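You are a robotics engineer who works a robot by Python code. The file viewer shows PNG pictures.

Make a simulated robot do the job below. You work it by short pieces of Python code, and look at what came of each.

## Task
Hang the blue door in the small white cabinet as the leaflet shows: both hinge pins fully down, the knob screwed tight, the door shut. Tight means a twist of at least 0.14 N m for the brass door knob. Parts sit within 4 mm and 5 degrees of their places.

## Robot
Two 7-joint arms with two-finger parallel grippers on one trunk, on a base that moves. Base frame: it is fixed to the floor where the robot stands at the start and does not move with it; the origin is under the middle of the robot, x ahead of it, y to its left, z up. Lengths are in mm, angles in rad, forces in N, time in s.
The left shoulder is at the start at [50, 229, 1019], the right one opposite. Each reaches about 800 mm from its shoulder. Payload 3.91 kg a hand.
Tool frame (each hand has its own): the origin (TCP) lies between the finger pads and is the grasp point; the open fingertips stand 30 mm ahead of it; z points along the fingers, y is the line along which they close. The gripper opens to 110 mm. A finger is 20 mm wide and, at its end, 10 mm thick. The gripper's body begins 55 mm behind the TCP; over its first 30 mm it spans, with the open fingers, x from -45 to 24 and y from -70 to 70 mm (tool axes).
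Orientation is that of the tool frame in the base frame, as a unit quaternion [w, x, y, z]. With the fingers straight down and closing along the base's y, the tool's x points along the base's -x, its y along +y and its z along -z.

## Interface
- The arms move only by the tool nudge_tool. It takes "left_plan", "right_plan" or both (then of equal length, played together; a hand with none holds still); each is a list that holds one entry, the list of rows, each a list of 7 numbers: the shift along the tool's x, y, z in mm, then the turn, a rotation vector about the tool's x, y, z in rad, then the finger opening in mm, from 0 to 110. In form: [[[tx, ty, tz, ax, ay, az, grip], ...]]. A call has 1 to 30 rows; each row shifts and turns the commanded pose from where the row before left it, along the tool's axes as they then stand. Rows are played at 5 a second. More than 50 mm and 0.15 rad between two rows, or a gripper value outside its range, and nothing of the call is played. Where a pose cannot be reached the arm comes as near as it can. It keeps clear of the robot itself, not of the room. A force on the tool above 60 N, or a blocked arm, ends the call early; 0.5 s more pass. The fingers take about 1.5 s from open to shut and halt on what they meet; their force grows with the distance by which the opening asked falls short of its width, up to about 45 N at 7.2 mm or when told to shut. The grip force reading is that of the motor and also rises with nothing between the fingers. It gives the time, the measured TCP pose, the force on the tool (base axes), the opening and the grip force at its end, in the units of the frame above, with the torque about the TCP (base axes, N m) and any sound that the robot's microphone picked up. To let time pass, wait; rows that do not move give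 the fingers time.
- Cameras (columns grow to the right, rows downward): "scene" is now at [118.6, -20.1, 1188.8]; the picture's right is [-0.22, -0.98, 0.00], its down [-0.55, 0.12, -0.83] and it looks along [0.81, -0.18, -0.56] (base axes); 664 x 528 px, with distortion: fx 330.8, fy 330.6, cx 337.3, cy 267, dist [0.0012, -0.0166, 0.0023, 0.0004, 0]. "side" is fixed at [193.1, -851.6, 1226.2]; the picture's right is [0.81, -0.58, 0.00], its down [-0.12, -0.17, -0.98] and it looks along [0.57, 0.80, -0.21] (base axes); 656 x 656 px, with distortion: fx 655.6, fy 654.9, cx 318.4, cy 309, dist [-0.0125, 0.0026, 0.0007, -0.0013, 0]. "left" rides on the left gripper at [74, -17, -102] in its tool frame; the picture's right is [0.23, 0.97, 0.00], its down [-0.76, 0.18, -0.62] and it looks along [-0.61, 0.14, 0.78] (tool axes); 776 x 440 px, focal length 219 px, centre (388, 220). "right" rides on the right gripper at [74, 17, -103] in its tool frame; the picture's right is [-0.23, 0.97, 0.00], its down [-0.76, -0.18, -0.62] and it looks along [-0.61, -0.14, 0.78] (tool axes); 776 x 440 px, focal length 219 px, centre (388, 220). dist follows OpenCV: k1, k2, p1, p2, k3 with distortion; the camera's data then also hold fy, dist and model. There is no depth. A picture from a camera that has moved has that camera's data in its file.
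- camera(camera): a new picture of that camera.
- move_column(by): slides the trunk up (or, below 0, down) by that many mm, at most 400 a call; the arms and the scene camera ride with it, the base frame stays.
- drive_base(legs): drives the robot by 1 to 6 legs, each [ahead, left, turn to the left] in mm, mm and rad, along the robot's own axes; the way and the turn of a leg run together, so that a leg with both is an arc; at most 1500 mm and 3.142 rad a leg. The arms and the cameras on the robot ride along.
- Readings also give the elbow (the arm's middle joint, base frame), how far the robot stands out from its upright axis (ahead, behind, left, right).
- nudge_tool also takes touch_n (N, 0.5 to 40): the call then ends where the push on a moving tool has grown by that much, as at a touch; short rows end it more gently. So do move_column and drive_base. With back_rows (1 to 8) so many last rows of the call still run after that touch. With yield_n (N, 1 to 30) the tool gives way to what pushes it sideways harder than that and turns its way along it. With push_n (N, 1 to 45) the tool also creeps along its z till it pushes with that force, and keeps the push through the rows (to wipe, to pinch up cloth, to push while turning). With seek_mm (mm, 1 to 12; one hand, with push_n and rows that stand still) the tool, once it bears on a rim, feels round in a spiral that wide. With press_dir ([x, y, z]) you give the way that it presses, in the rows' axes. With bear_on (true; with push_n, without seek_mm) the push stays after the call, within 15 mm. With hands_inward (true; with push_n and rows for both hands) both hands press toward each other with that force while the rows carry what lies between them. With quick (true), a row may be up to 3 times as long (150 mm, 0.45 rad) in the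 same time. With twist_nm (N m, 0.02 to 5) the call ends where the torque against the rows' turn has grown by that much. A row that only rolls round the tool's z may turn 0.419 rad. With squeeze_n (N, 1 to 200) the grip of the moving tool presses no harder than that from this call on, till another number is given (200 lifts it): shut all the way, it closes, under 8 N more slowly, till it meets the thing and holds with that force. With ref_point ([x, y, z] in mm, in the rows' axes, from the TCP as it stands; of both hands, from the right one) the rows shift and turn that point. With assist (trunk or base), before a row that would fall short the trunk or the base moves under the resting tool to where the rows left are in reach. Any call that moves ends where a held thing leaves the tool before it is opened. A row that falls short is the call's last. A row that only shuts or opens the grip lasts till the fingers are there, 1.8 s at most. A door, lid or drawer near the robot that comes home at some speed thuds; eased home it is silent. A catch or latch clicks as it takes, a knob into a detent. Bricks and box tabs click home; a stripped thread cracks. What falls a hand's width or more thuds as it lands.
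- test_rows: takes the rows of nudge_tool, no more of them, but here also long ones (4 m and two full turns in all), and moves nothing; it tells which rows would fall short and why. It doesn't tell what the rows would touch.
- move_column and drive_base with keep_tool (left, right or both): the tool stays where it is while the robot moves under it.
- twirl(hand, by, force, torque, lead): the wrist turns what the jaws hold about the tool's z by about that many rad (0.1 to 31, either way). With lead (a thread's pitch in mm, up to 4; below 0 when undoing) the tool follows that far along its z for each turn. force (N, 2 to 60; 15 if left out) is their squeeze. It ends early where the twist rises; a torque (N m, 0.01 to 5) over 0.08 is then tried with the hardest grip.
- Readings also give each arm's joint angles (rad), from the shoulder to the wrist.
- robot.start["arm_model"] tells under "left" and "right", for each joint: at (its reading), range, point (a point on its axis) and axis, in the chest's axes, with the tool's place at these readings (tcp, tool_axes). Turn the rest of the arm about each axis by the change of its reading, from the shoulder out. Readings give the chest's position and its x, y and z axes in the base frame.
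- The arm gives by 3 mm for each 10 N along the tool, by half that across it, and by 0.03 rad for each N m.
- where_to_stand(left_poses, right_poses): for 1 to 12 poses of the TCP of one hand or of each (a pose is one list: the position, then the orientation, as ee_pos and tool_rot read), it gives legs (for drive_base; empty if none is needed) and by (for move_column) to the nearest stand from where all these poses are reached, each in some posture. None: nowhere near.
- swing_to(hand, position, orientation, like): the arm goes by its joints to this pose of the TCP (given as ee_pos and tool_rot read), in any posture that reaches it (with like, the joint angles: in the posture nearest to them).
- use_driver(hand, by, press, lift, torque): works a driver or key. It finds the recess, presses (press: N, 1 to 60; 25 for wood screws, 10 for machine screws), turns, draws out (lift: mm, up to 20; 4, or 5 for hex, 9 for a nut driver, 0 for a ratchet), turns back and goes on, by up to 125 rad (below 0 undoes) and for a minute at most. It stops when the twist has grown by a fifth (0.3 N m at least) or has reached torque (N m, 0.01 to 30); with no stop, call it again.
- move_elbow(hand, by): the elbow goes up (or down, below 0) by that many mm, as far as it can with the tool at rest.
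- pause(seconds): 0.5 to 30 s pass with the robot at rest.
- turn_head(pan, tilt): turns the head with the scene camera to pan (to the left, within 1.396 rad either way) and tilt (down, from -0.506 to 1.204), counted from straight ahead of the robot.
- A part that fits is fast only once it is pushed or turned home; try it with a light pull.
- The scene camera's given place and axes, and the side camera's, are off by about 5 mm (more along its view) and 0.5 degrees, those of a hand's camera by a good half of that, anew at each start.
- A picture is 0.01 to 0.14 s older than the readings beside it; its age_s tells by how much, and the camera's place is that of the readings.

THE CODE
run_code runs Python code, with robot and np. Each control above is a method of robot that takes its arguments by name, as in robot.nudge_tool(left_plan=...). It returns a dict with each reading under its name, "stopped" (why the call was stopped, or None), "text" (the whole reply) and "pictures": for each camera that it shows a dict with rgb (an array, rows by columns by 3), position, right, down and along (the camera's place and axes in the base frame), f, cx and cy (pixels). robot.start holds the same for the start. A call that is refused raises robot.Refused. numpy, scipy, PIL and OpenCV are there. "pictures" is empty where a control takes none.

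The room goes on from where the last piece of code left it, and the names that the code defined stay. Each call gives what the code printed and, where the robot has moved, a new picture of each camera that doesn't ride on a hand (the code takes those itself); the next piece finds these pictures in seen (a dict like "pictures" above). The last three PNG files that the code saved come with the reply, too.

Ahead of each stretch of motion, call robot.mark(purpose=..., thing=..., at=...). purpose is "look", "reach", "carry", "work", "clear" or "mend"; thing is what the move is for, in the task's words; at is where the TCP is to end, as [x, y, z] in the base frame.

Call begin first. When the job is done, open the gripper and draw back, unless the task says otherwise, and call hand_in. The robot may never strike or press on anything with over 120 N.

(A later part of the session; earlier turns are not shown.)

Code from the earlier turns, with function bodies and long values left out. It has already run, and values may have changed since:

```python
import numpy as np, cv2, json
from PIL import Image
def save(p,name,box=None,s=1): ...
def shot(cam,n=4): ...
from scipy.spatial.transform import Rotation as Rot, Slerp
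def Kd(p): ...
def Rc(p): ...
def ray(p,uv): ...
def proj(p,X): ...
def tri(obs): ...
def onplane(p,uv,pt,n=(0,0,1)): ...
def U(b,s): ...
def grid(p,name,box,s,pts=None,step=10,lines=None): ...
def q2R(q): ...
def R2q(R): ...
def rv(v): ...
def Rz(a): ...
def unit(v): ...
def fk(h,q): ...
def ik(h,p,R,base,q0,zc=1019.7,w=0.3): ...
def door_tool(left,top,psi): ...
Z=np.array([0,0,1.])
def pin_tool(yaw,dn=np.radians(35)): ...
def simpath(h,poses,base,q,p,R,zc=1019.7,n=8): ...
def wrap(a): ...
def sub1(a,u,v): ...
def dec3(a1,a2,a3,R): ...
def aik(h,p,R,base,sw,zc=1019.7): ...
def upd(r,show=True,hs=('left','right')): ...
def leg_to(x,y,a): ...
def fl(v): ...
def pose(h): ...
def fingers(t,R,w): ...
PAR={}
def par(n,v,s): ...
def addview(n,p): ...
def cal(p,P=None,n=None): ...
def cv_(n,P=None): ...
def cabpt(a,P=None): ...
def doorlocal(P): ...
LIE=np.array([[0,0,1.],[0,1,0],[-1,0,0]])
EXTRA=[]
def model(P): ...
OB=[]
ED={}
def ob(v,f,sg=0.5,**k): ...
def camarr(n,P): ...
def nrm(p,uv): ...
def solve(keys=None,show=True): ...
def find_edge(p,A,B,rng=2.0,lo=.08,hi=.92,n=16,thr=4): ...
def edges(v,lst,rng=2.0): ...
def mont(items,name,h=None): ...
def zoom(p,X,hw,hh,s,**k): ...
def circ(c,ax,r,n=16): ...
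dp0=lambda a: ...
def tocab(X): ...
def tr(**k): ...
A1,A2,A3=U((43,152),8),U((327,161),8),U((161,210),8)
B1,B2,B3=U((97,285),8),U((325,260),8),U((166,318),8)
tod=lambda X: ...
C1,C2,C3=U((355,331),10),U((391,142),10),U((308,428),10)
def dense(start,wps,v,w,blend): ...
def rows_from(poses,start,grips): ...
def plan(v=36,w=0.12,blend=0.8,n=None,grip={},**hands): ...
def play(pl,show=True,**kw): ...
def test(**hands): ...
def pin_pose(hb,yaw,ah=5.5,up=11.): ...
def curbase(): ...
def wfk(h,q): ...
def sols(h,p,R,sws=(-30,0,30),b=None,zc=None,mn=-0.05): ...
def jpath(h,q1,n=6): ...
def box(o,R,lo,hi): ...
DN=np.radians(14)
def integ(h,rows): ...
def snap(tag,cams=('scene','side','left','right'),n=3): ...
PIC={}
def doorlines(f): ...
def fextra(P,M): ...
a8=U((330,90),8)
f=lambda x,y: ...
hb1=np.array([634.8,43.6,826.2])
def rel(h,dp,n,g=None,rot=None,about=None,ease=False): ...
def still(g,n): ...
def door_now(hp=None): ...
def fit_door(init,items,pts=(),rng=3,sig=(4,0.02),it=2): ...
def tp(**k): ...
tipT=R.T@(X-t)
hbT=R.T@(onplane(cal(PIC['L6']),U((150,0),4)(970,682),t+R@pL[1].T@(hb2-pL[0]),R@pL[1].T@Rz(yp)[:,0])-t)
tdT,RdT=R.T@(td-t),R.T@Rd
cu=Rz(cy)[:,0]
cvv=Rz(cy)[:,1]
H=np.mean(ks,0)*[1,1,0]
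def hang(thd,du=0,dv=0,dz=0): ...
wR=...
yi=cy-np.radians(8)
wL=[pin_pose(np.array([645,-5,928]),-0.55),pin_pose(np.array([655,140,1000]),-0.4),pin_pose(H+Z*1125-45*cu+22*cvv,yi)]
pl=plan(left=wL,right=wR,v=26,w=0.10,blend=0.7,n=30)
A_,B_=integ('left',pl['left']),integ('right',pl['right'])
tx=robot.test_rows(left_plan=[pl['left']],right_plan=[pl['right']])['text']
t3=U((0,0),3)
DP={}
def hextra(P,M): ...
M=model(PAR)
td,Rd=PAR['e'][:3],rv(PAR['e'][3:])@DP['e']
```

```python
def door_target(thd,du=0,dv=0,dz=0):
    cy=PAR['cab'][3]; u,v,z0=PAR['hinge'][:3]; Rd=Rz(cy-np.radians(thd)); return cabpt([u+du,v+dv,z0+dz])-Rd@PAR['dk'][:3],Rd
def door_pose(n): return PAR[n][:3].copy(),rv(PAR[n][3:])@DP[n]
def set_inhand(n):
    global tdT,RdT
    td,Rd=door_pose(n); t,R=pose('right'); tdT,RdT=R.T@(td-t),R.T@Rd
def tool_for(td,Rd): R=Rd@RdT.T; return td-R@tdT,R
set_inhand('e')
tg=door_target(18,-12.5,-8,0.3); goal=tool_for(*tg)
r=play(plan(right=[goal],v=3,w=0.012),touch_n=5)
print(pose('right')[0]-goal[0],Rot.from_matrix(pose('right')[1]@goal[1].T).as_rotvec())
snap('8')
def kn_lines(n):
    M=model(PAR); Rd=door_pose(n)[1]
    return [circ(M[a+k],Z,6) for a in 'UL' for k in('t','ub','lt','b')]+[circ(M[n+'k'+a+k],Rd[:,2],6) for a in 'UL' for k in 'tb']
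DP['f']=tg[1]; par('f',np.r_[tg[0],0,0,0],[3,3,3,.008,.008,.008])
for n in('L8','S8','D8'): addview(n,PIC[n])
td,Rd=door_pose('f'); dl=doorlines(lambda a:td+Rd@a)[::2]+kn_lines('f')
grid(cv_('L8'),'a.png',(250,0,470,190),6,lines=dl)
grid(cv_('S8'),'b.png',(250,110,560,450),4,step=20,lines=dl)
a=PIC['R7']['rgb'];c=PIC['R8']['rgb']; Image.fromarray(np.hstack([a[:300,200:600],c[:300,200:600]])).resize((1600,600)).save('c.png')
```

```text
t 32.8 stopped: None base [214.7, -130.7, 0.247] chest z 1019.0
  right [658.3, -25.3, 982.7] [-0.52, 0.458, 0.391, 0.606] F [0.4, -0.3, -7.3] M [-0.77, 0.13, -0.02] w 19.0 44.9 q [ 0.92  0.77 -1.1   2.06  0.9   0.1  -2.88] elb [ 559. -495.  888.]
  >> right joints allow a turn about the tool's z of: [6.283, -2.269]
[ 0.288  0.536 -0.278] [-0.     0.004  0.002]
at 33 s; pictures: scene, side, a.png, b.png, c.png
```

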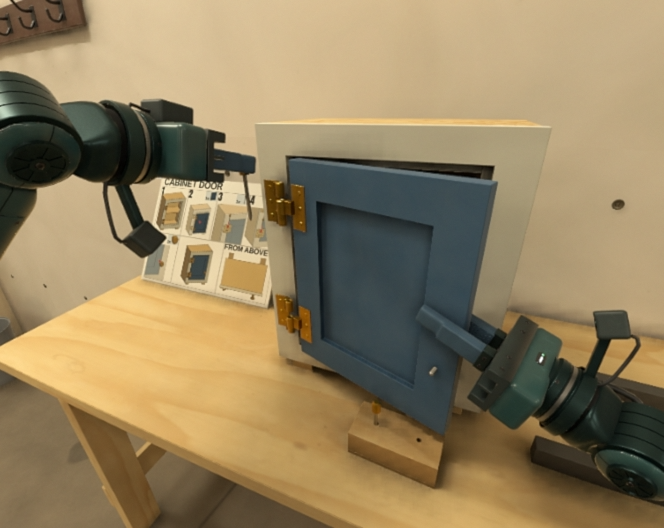

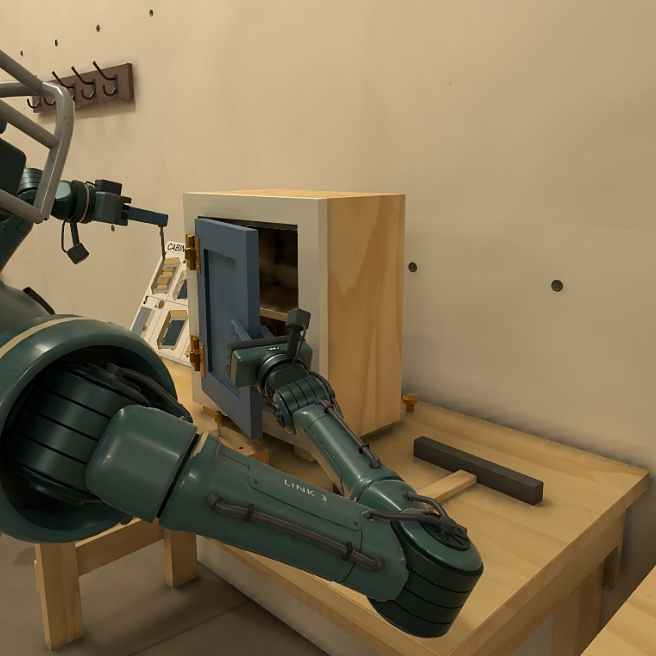

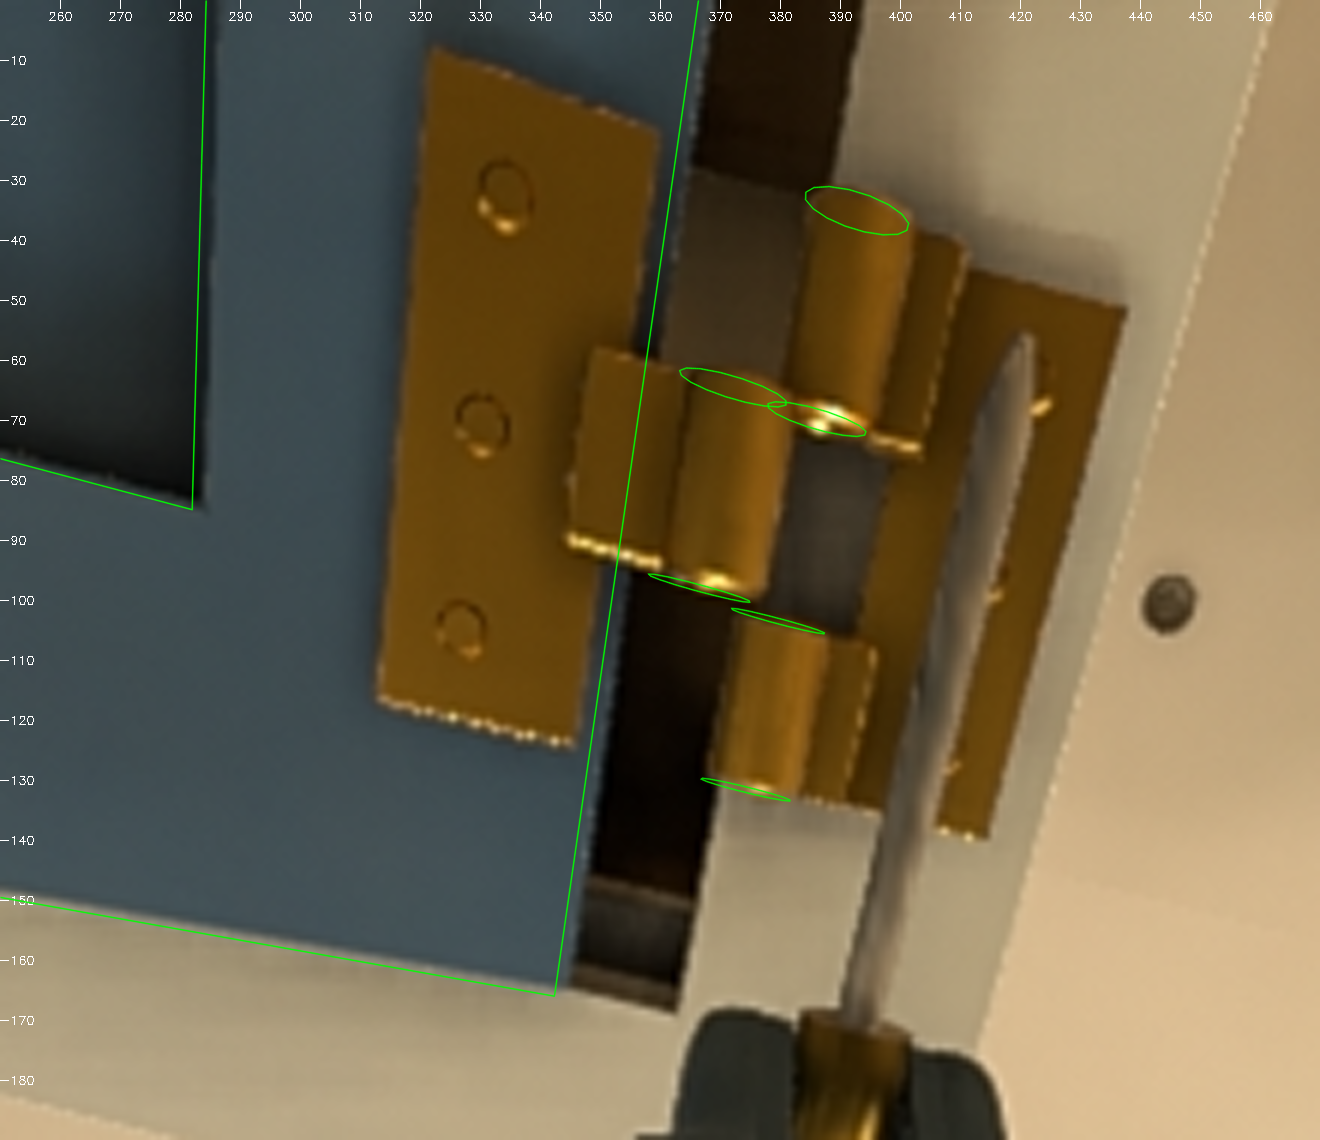

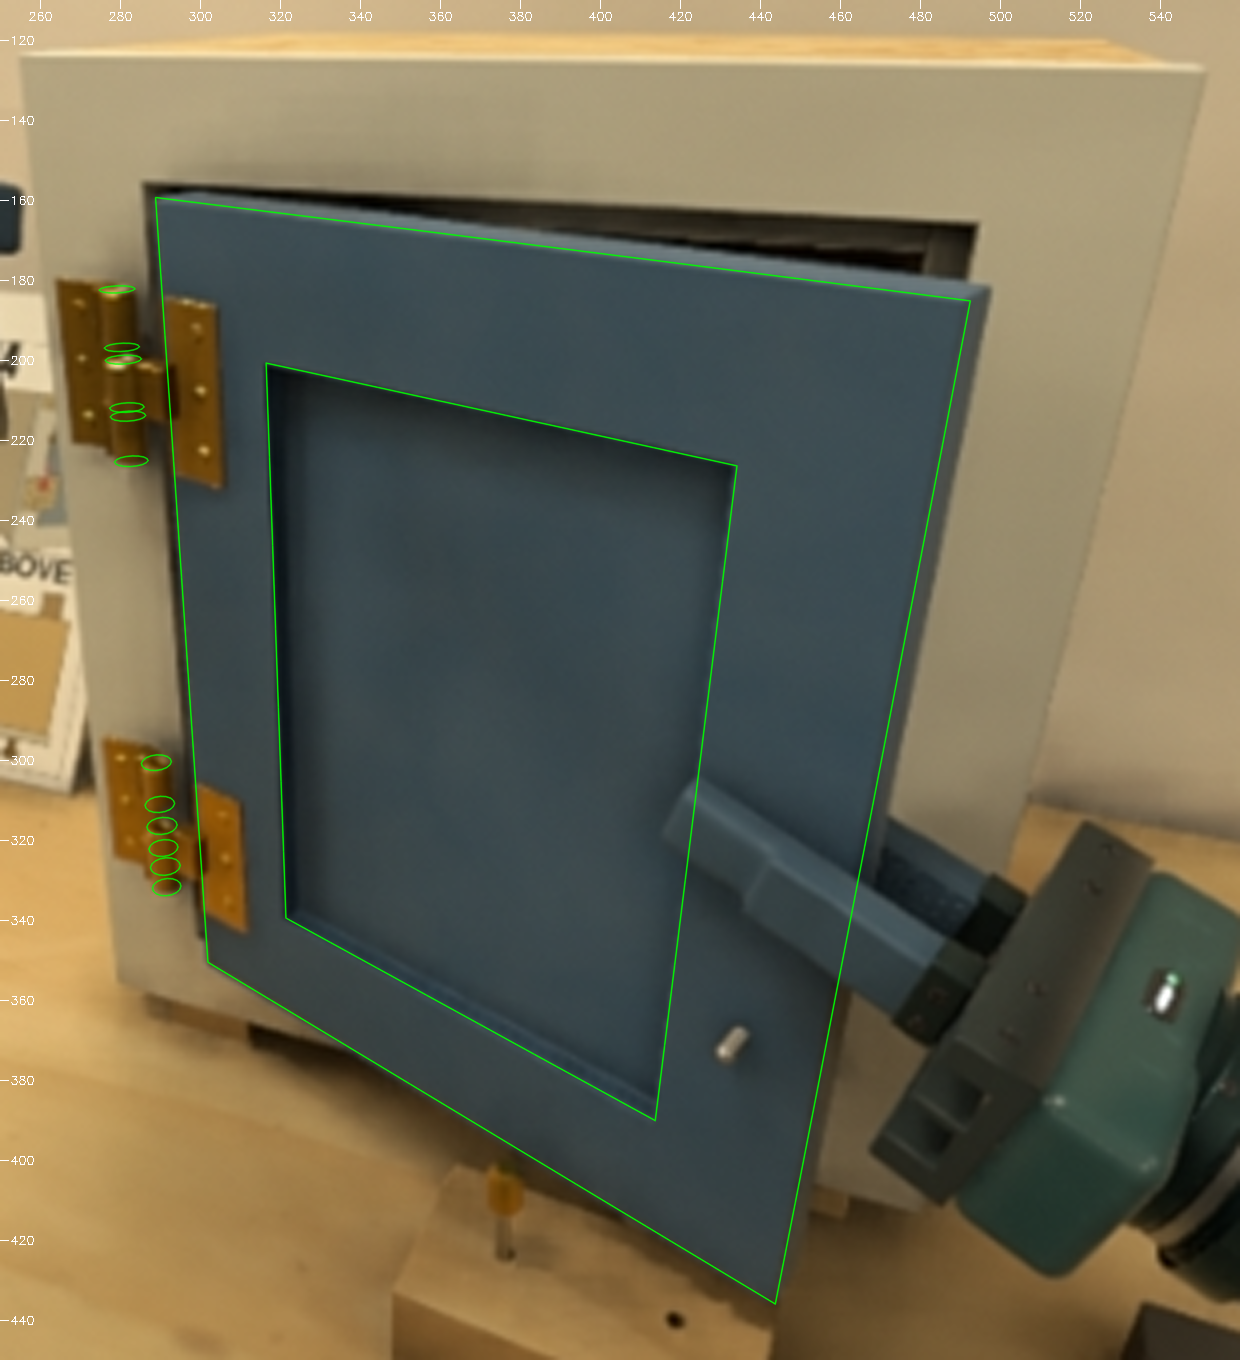

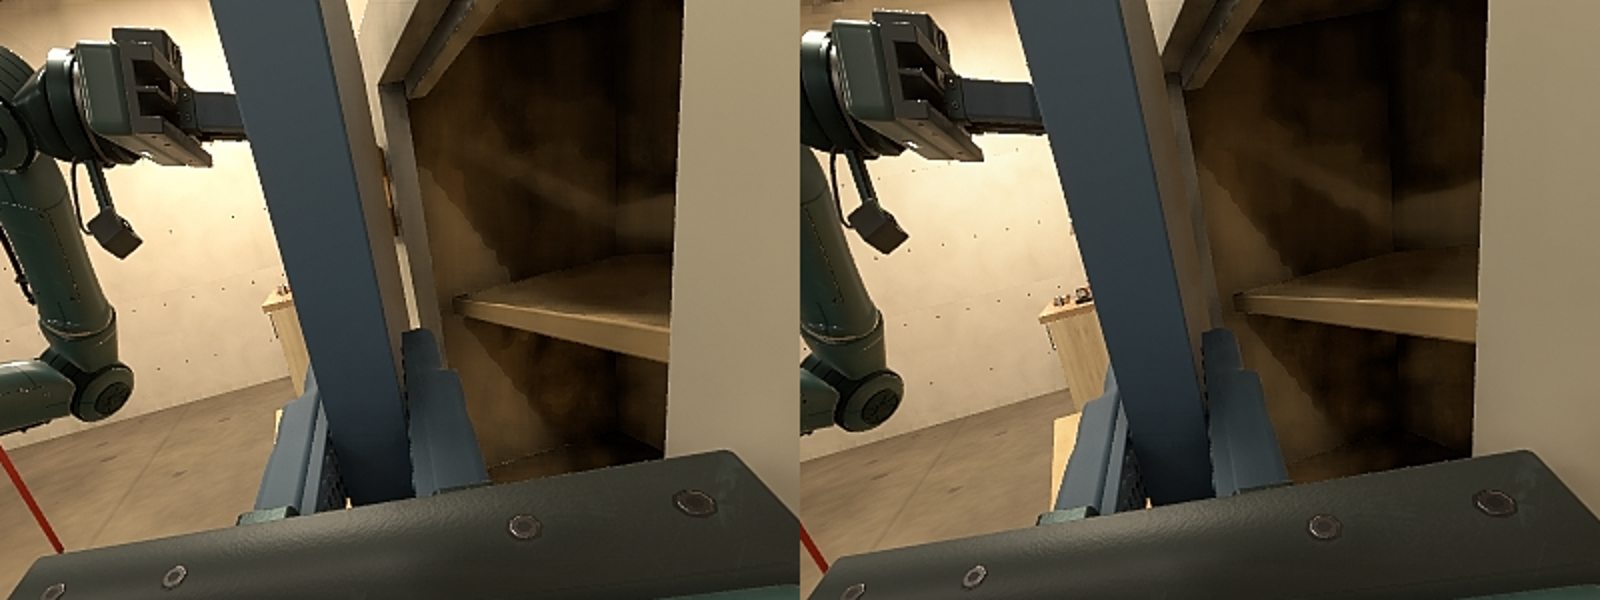

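```python
def report(n):
    M=model(PAR)
    for k in 'UL': print(k,'door knuckle - gap centre (u,v,z)',(tocab((M[n+'k'+k+'t']+M[n+'k'+k+'b'])/2)-tocab((M[k+'ub']+M[k+'lt'])/2)).round(2))
    td,Rd=door_pose(n); C=Rz(PAR['cab'][3]).T@Rd; print('door up',C[:,2].round(4),'open deg',np.degrees(np.arctan2(C[0,1],C[1,1])).round(1))
def copyobs(a,b_):
    for o in list(OB):
        if o[0]==a and o[1][0] not in DP: OB.append((b_,)+o[1:])
    for k in list(ED):
        if k[0]==a and k[1][0] not in DP: ED[(b_,)+k[1:]]=ED[k]
def dedges(n,tag,L=True,rng=3):
    if L: edges('L'+tag,'#FL:#FR:.03:.7 #FL:#NL:.02:.1 #FL:#NL:.25:.3 #pFL:#pFR:.03:.6 #pFL:#pNL:.02:.15'.replace('#',n),rng)
    edges('S'+tag,'#FL:#FR:.05:.6 #NL:#FL:.35:.65 #NL:#NR:.75:.95 #NRb:#FRb:.6:.95 #pFL:#pFR #pFL:#pNL #FLb:#FRb:.2:.8'.replace('#',n),min(rng,2))
    edges('D'+tag,'#FLb:#FRb:.2:.9 #pFL:#pNL #FRb:#NRb:.05:.3'.replace('#',n),min(rng,2))
copyobs('L7','L8')
edges('S8','TL:BL:.02:.3 TR:BR:.05:.55 BL:BR:.25:.35 oTL:oTR')
ob('L8',U((250,0),6),0.4,fqUb=(431,46),fqUt=(376,704),fkUb=(738,388),fkUt=(716,584),fFL=(570,989),fpFL=(204,510))
solve(['f','v_L8','v_S8'],False); dedges('f','8',rng=2); solve(['f','v_L8','v_S8'],False); report('f')
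t,R=pose('right'); print('in-hand change',Rot.from_matrix(RdT.T@R.T@door_pose('f')[1]).as_rotvec())
```

```text
no edge S8 fFL:fFR:.05:.6
no edge S8 fNL:fFL:.35:.65
U door knuckle - gap centre (u,v,z) [-12.27  -7.27   0.06]
L door knuckle - gap centre (u,v,z) [-13.23  -7.38   0.06]
door up [0.005 0.001 1.   ] open deg 18.1
in-hand change [-0.001  0.001 -0.003]
at 33 s; pictures: none, as the robot has not moved
```

```python
set_inhand('f')
tg=door_target(18.5,0,0,0.2); goal=tool_for(*tg)
robot.mark(purpose='carry',thing='blue door',at=fl(goal[0]))
r=play(plan(right=[goal],v=2,w=0.012),touch_n=4)
print(pose('right')[0]-goal[0],Rot.from_matrix(pose('right')[1]@goal[1].T).as_rotvec())
snap('9')
DP['g']=tg[1]; par('g',np.r_[tg[0],0,0,0],[3,3,3,.008,.008,.008])
for n in('L9','S9','D9'): addview(n,PIC[n])
copyobs('L7','L9'); edges('S9','TL:BL:.02:.3 TR:BR:.05:.55 BL:BR:.25:.35 oTL:oTR'); solve(['v_L9','v_S9'],False)
dedges('g','9',rng=4); solve(['g','v_L9','v_S9'],False); report('g')
grid(cv_('L9'),'a.png',(250,0,470,190),6)
mont([zoom(cv_('S9'),H+Z*1075,22,32,9),zoom(cv_('S9'),H+Z*880,22,32,9),zoom(cv_('D9'),H+Z*1075,18,32,9),zoom(cv_('D9'),H+Z*880,18,32,9)],'b.png')
```

```text
t 35.3 stopped: None base [214.7, -130.7, 0.247] chest z 1019.9
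  right [667.3, -14.5, 982.6] [-0.518, 0.458, 0.389, 0.609] F [1.1, 0.0, -7.0] M [-0.72, 0.15, 0.01] w 19.0 45.3 q [ 0.9   0.72 -1.08  2.02  0.73  0.08 -2.73] elb [ 562. -483.  876.]
  >> right joints allow a turn about the tool's z of: [6.283, -2.269]
[-0.505  1.4    0.176] [0.002 0.003 0.   ]
no edge S9 gFL:gFR:.05:.6
no edge S9 gNL:gFL:.35:.65
no edge S9 gNRb:gFRb:.6:.95
U door knuckle - gap centre (u,v,z) [ 0.98 -1.05 -0.75]
L door knuckle - gap centre (u,v,z) [ 0.19 -1.31 -0.75]
door up [0.004 0.001 1.   ] open deg 18.8
at 35 s; pictures: scene, side, a.png, b.png
```

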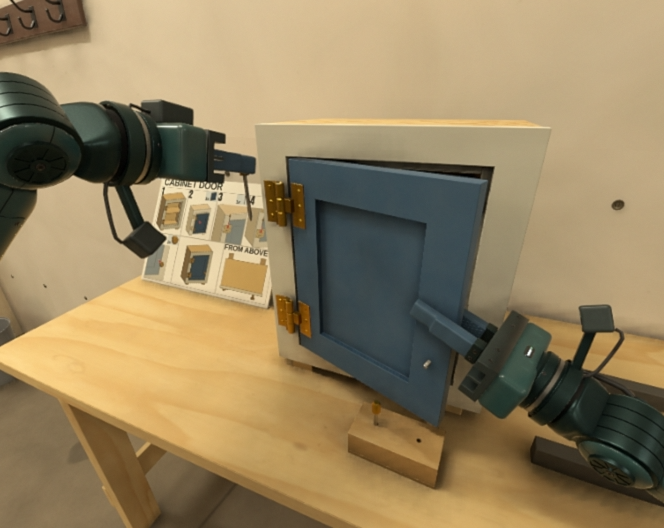

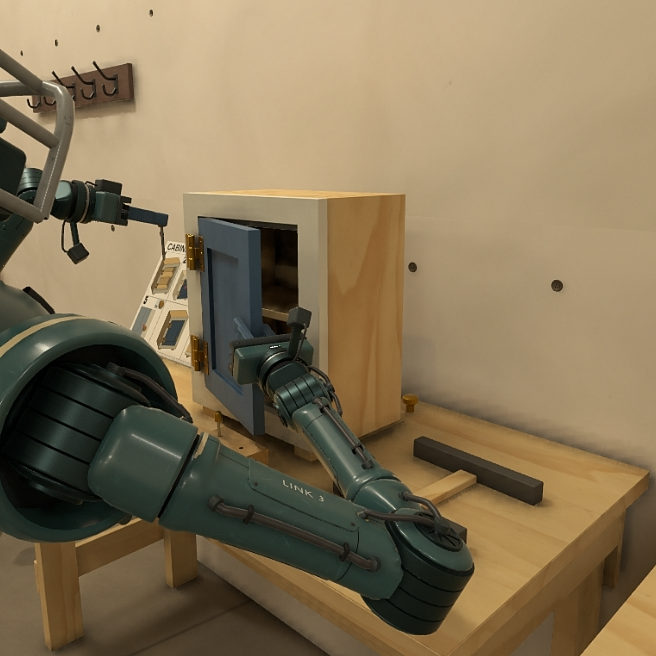

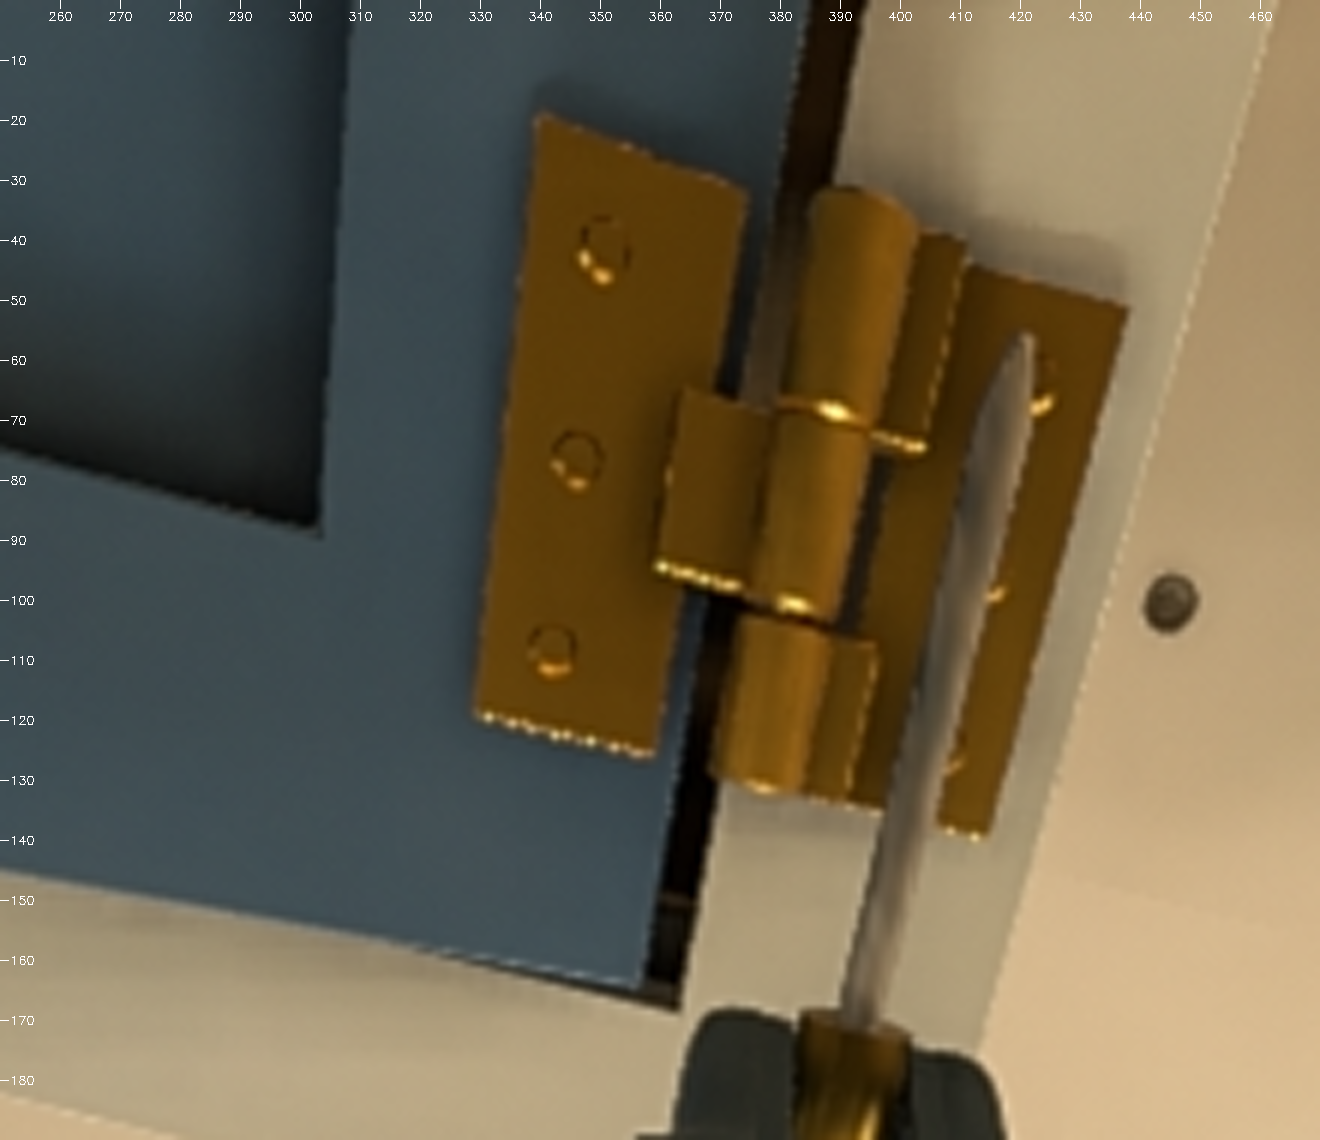

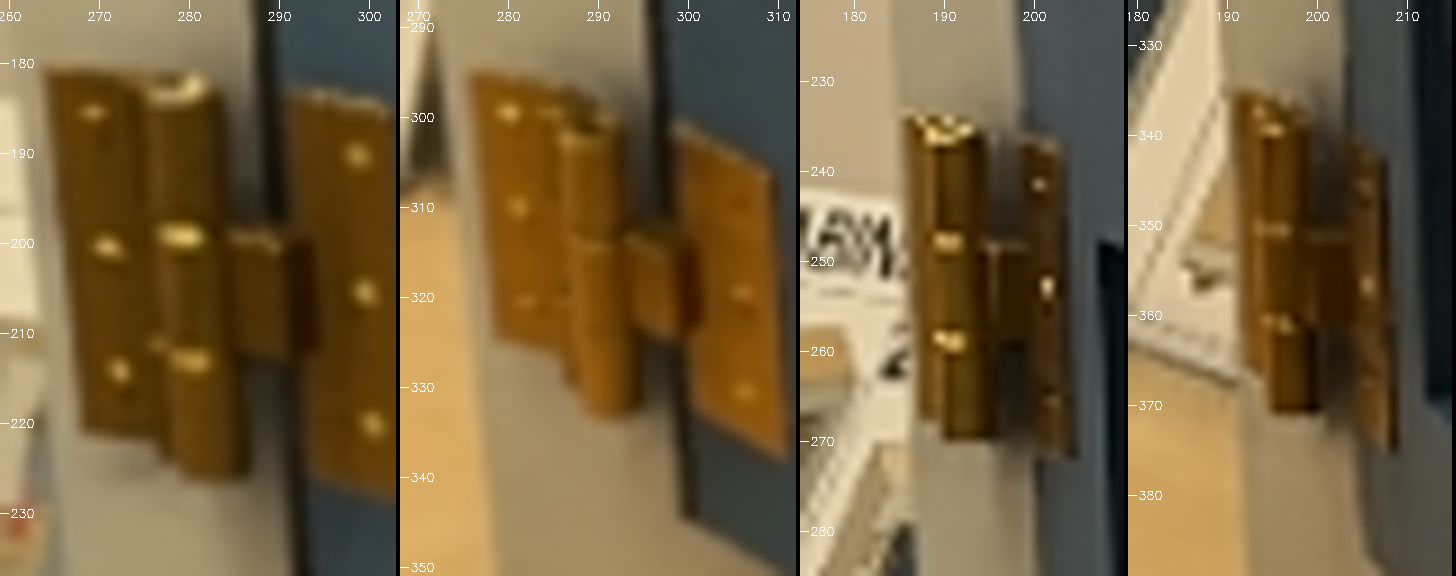

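```python
def handeye(h):
    c=h[0].upper(); X=[];Rs=[]
    for n,p in PIC.items():
        if n[0]==c: t,R=p['hands'][h]; X.append(R.T@(p['position']-t)); Rs.append(R.T@Rc(p))
    return np.array(X),Rot.from_matrix(Rs)
X,Rs=handeye('left'); print(X,(Rs*Rs.mean().inv()).as_rotvec().round(4))
for n in('L7','L8','L9'): print(PIC[n]['hands']['left'][0],PIC[n]['position'],cv_(n)['position'])
t,R=pose('left'); c=t+R@(tipT+hbT)/2
mont([zoom(cv_('S9'),c,20,42,11),zoom(cv_('D9'),c,20,33,14),grid(cv_('L9'),None,(370,45,440,200),6)],'a.png')
```

```text
[[  72.444  -16.772 -102.122]
 [  73.292  -17.516 -103.652]
 [  73.645  -15.75  -103.052]
 [  74.273  -17.796 -102.858]
 [  73.453  -15.619 -102.944]
 [  73.508  -15.379 -102.895]
 [  73.474  -15.69  -102.918]] [[-0.001  0.002 -0.001]
 [ 0.002  0.001  0.001]
 [-0.001 -0.001 -0.   ]
 [ 0.    -0.001  0.001]
 [-0.     0.    -0.001]
 [ 0.001 -0.001  0.001]
 [-0.001 -0.     0.   ]]
[ 614.   241.1 1141.3] [ 496.8  222.7 1094.8] [ 499.846  221.487 1095.583]
[ 614.   241.2 1141.2] [ 496.8  222.8 1094.8] [ 499.811  221.46  1095.749]
[ 614.   241.  1141.5] [ 496.8  222.6 1095. ] [ 498.776  221.453 1095.789]
at 35 s; pictures: a.png
```

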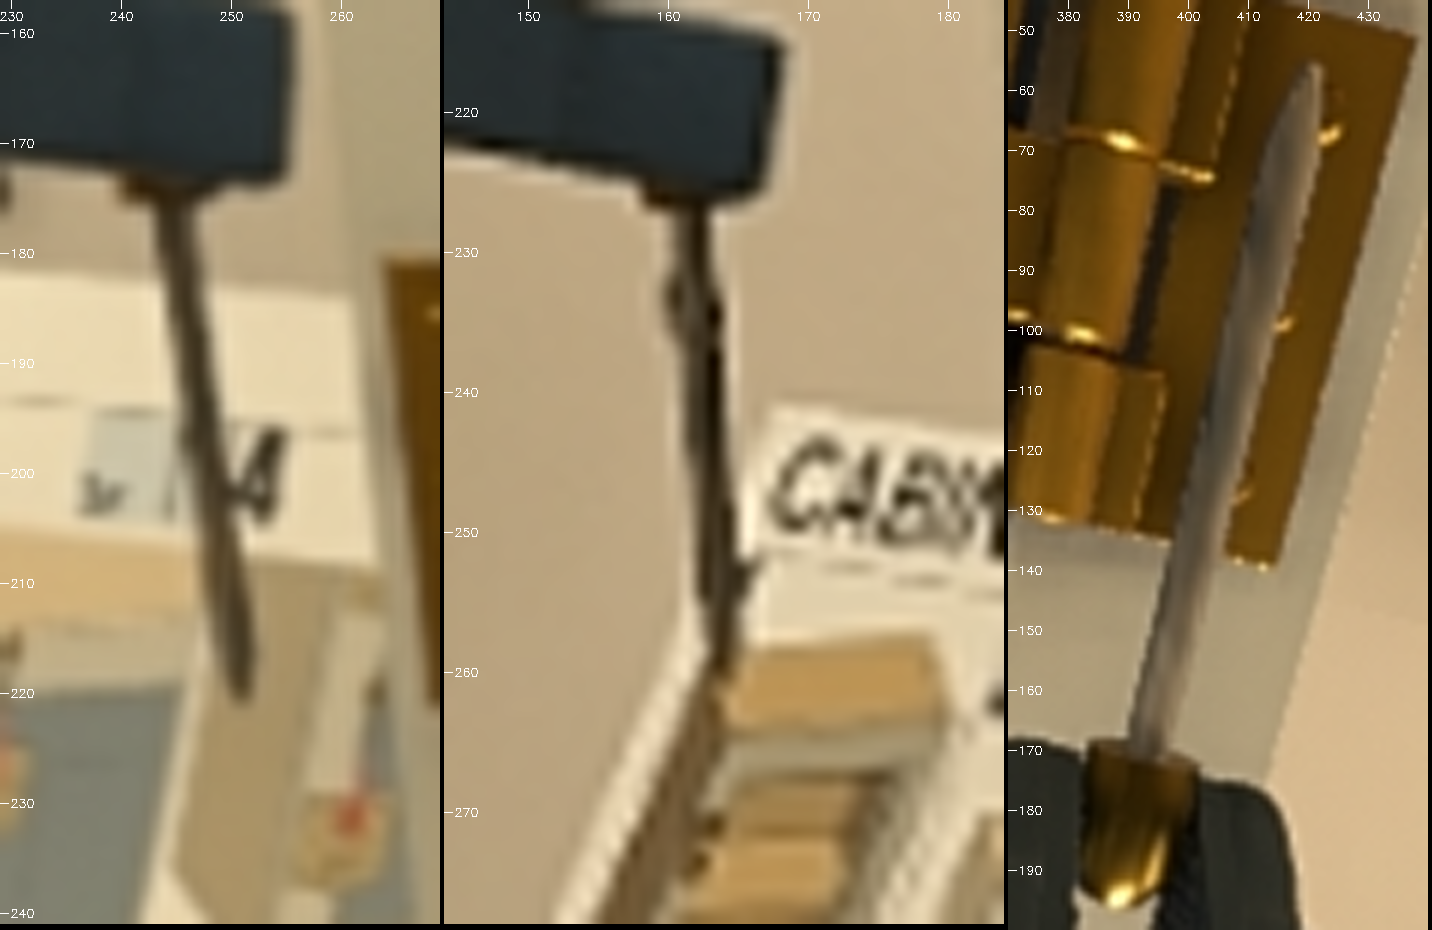

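```python
f1,f2,f3=U((229,157),11),U((144,212),14),U((370,45),6)
Xh,e1=tr(S9=f1(172,193),D9=f2(245,203),L7=f3(137,753)); Xt,e2=tr(S9=f1(243,702),D9=f2(281,685),L7=f3(308,63))
t,R=pose('left'); tipT,hbT=R.T@(Xt-t),R.T@(Xh-t); print(Xh,e1,Xt,e2,Xt-Xh,tipT,hbT)
def align(a,b_): a,b_=unit(a),unit(b_); c=np.cross(a,b_); s=np.linalg.norm(c); return rv(c/s*np.arctan2(s,a@b_)) if s>1e-9 else np.eye(3)
def pin_at(tip,yaw):
    R=pin_tool(yaw,DN); R=align(R@(tipT-hbT),-Z)@R; return np.array(tip)-R@tipT,R
M=model(PAR); Ut,Lt=M['Ut'].copy(),M['Lt'].copy(); cy=PAR['cab'][3]; cu=Rz(cy)[:,0]; cvv=Rz(cy)[:,1]; yi=cy-np.radians(8.5); print(Ut,Lt)
goal=pin_at(Ut+Z*5,yi)
fc=tocab(np.array([goal[0]+goal[1]@[-10,s*16,30] for s in(1,-1)])); print('finger corners',fc)
robot.mark(purpose='carry',thing='upper hinge pin',at=fl(goal[0]-Z*66))
r=play(plan(left=[pin_at(Ut+Z*6-14*cu+5*cvv,yi),goal],v=10,blend=0.5),touch_n=5)
print(pose('left')[0]-goal[0])
snap('10')
mont([zoom(cal(PIC['S10']),Ut+Z*10,16,30,14),zoom(cal(PIC['D10']),Ut+Z*10,14,30,14),zoom(cal(PIC['L10']),Ut+Z*5,30,42,10)],'a.png')
print([proj(cal(PIC[n]),Ut+Z*dz_).round() for n,dz_ in(('S10',10),('D10',10),('L10',5))])
```

```text
[ 637.614  241.216 1123.413] [[-0.2, -0.1], [0.1, 0.2], [-0.2, 0.2]] [ 638.981  241.742 1062.216] [[-0.3, -0.0], [0.1, 0.2], [-0.6, 0.9]] [  1.366   0.526 -61.196] [70.954  0.703 43.307] [11.885 -0.164 27.268]
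[ 685.781  227.361 1105.931] [685.781 227.361 916.373]
finger corners [[ -1.06   21.087 372.892]
 [ -5.785 -10.559 373.345]]
t 38.8 stopped: None base [214.7, -130.7, 0.247] chest z 1019.8
  left [662.5, 228.8, 1190.7] [0.608, -0.01, 0.794, -0.002] F [-0.4, -0.2, -0.9] M [0.0, -0.03, 0.01] w 10.8 44.6 q [ 1.4   0.83 -0.5   1.98  0.95 -1.45  0.57] elb [ 368.  371. 1002.]
  >> left joints allow a turn about the tool's z of: [3.665, -3.491]
[-0.077  1.299 -0.056]
[array([[279., 175.]]), array([[191., 230.]]), array([[420.,  56.]])]
at 39 s; pictures: scene, side, a.png
```

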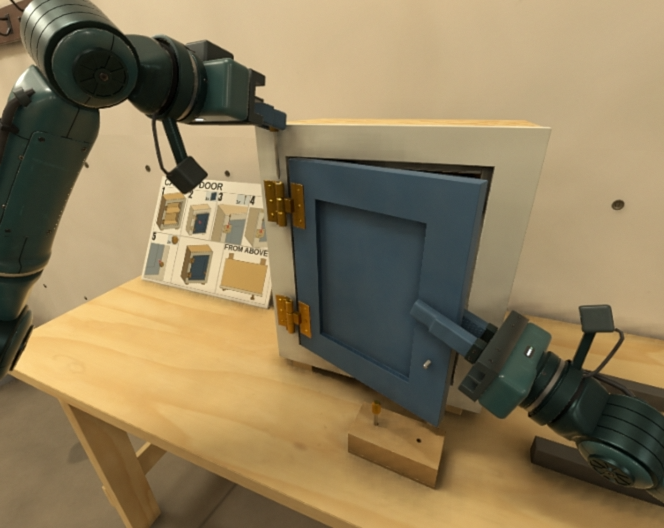

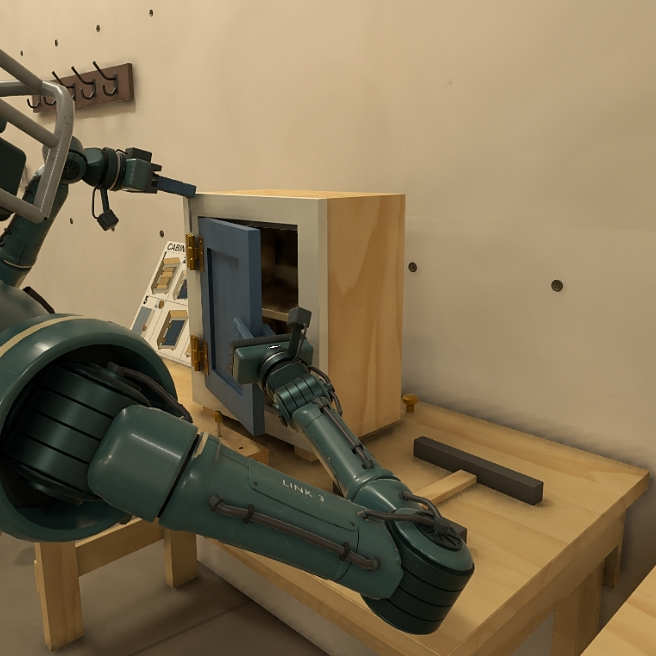

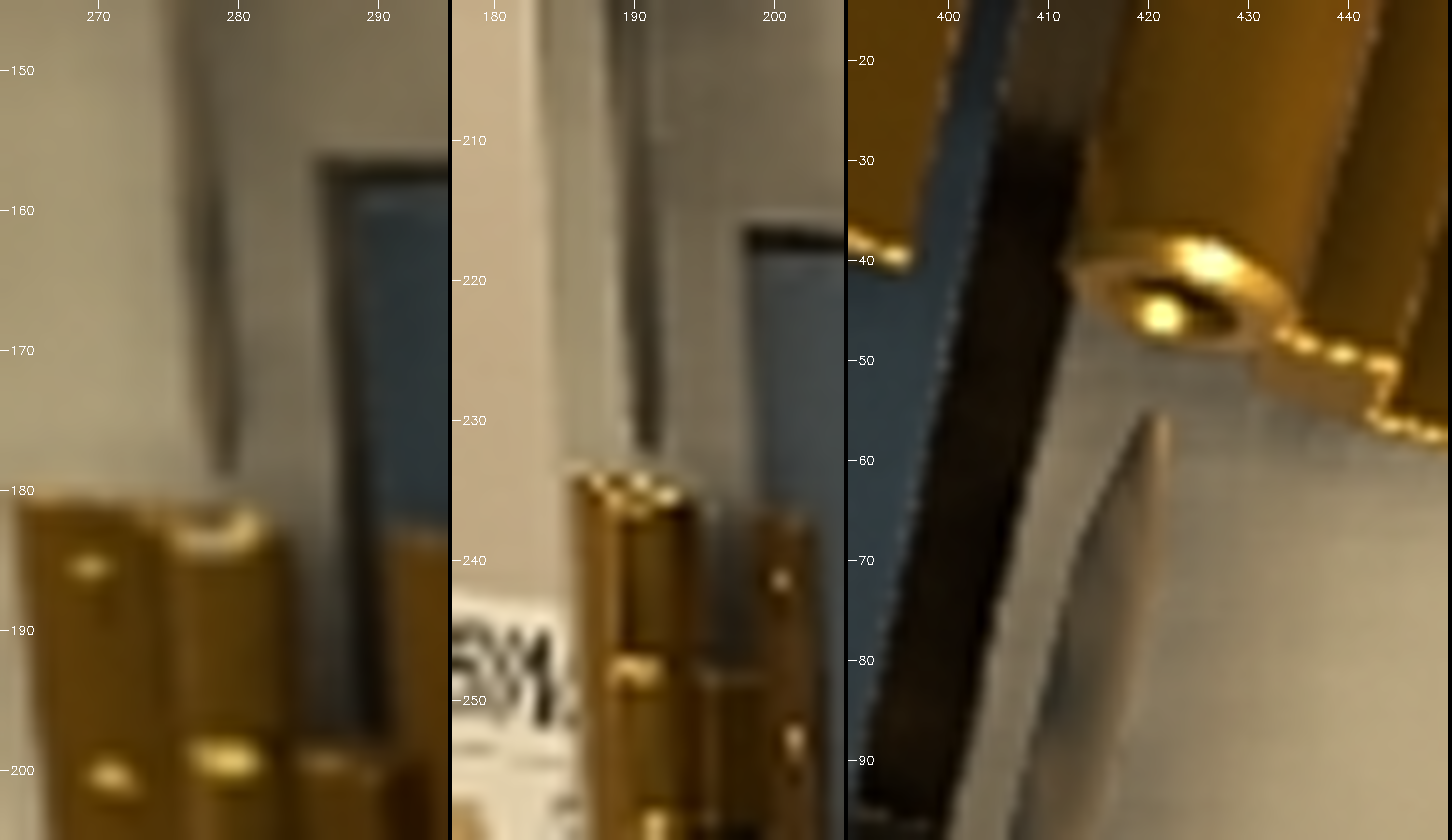

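```python
robot.mark(purpose='work',thing='upper hinge pin',at=fl(pose('left')[0]-Z*67))
z0=pose('left')[0][2]
pl=plan(left=[(pose('left')[0]-Z*6-cvv*0.5,pose('left')[1]),(pose('left')[0]-Z*68-cvv*0.5,pose('left')[1])],v=4,blend=0.3)
r=play(pl,touch_n=10); upd(r,hs=['right']); print('down',z0-pose('left')[0][2])
snap('11')
mont([zoom(cal(PIC['S11']),Ut-Z*10,20,42,10),zoom(cal(PIC['D11']),Ut-Z*10,18,42,10),zoom(cal(PIC['L11']),Ut-Z*20,50,84,5)],'a.png')
```

```text
t 43.1 stopped: None base [214.7, -130.7, 0.247] chest z 1019.8
  left [662.7, 229.1, 1125.1] [0.609, -0.008, 0.793, 0.0] F [1.0, -4.5, 1.2] M [-0.07, -0.04, -0.04] w 10.8 44.6 q [ 1.18  0.92 -0.48  2.11  0.88 -1.32  0.63] elb [331. 381. 962.]
  >> left joints allow a turn about the tool's z of: [3.84, -3.491]
t 43.1 stopped: None base [214.7, -130.7, 0.247] chest z 1019.8
  right [667.3, -14.4, 982.8] [-0.518, 0.458, 0.388, 0.61] F [-0.3, 0.5, -6.1] M [-0.66, 0.14, -0.01] w 19.0 45.4 q [ 0.9   0.72 -1.08  2.02  0.73  0.08 -2.73] elb [ 561. -481.  879.]
  >> left joints allow a turn about the tool's z of: [3.84, -3.491]
down 65.60000000000014
at 43 s; pictures: scene, side, a.png
```

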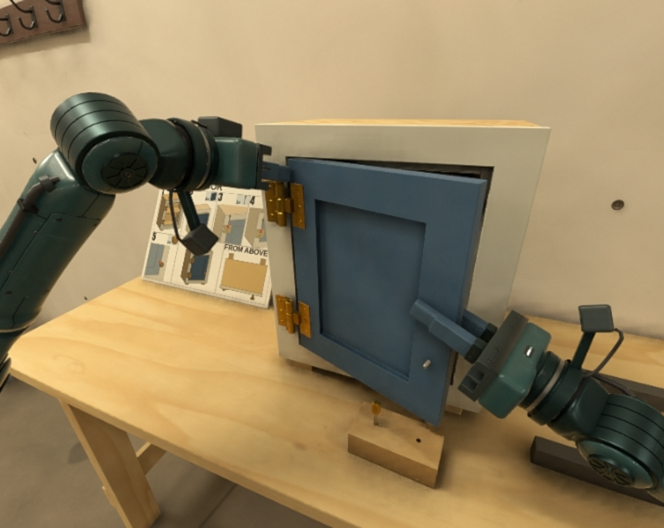

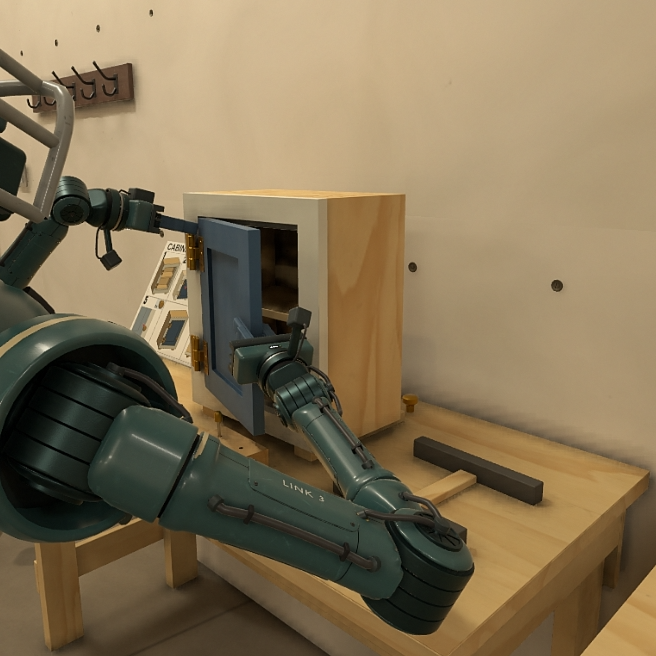

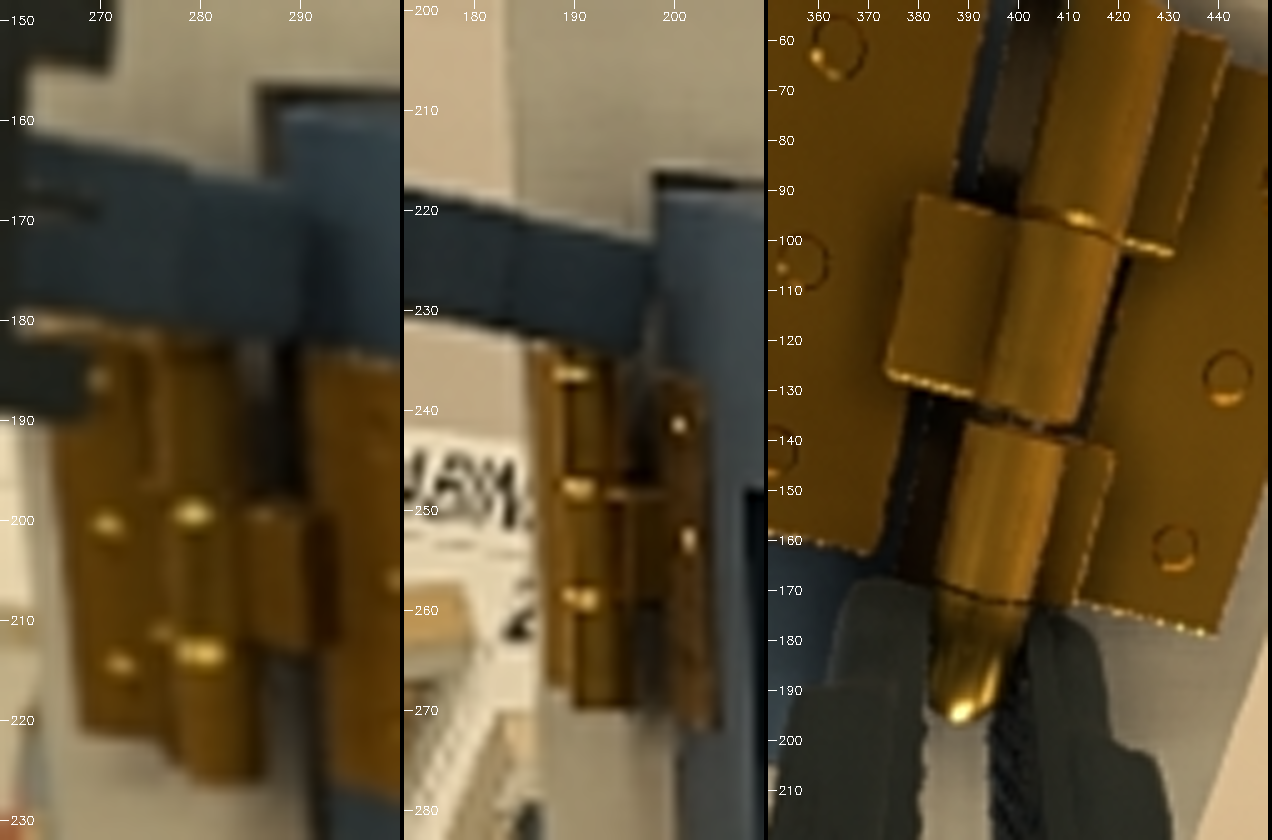

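```python
z0=pose('left')[0][2]
r=play({'left':rel('left',-Z*3.5-cvv*0.7,5)+still(0,2)},touch_n=12); print('down',z0-pose('left')[0][2])
snap('12',('left',))
mont([grid(PIC['L11'],None,(360,140,430,205),10),grid(PIC['L12'],None,(360,140,430,205),10)],'a.png')
yp1=-0.55
print(tocab(hb1))
w1=[(pose('left')[0]-Rz(yi)[:,0]*28,pose('left')[1]),pin_pose(H+Z*1020-45*cu-50*cvv,-0.3),pin_pose(hb1+Z*75+40*cvv,yp1,-12),pin_pose(hb1,yp1,-20,14),pin_pose(hb1,yp1,5,11)]
td,Rd=door_pose('g')
for p,R in w1:
    G=np.array([p+R@a for a in([-10,-25,30],[10,-25,30],[-45,-70,-55],[24,-70,-55],[-45,70,-55],[-10,25,30])]); print(((G-td)@Rd)[:,0].round())
test(left=w1+[pin_pose(hb1+Z*62,yp1,5,11),pin_at(Lt+Z*6-25*cu-30*cvv,-0.2),pin_at(Lt+Z*5,yi),pin_at(Lt-Z*62,yi),pin_at(Lt-Z*62-30*cu,yi)])
```

```text
t 44.6 stopped: None base [214.7, -130.7, 0.247] chest z 1019.8
  left [662.4, 229.0, 1124.8] [0.612, -0.009, 0.791, 0.001] F [1.8, -1.1, 7.7] M [-0.07, -0.11, -0.08] w 10.8 45.1 q [ 1.17  0.92 -0.48  2.12  0.87 -1.32  0.63] elb [331. 378. 961.]
  >> left_mean force: [1.62, -1.04, 7.84]
  >> right_mean force: [0.38, 0.86, -6.56]
  >> left joints allow a turn about the tool's z of: [3.84, -3.491]
down 0.2999999999999545
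[ -91.479 -167.192    6.773]
[ -28.  -33.  -93. -109. -118.  -37.]
[ -34.  -39. -114. -130.  -95.  -28.]
[ -63.  -67. -149. -164.  -96.  -44.]
[ -57.  -62. -143. -158.  -91.  -39.]
[ -34.  -39. -120. -135.  -68.  -15.]
every row is in reach
at 45 s; pictures: scene, side, a.png
```

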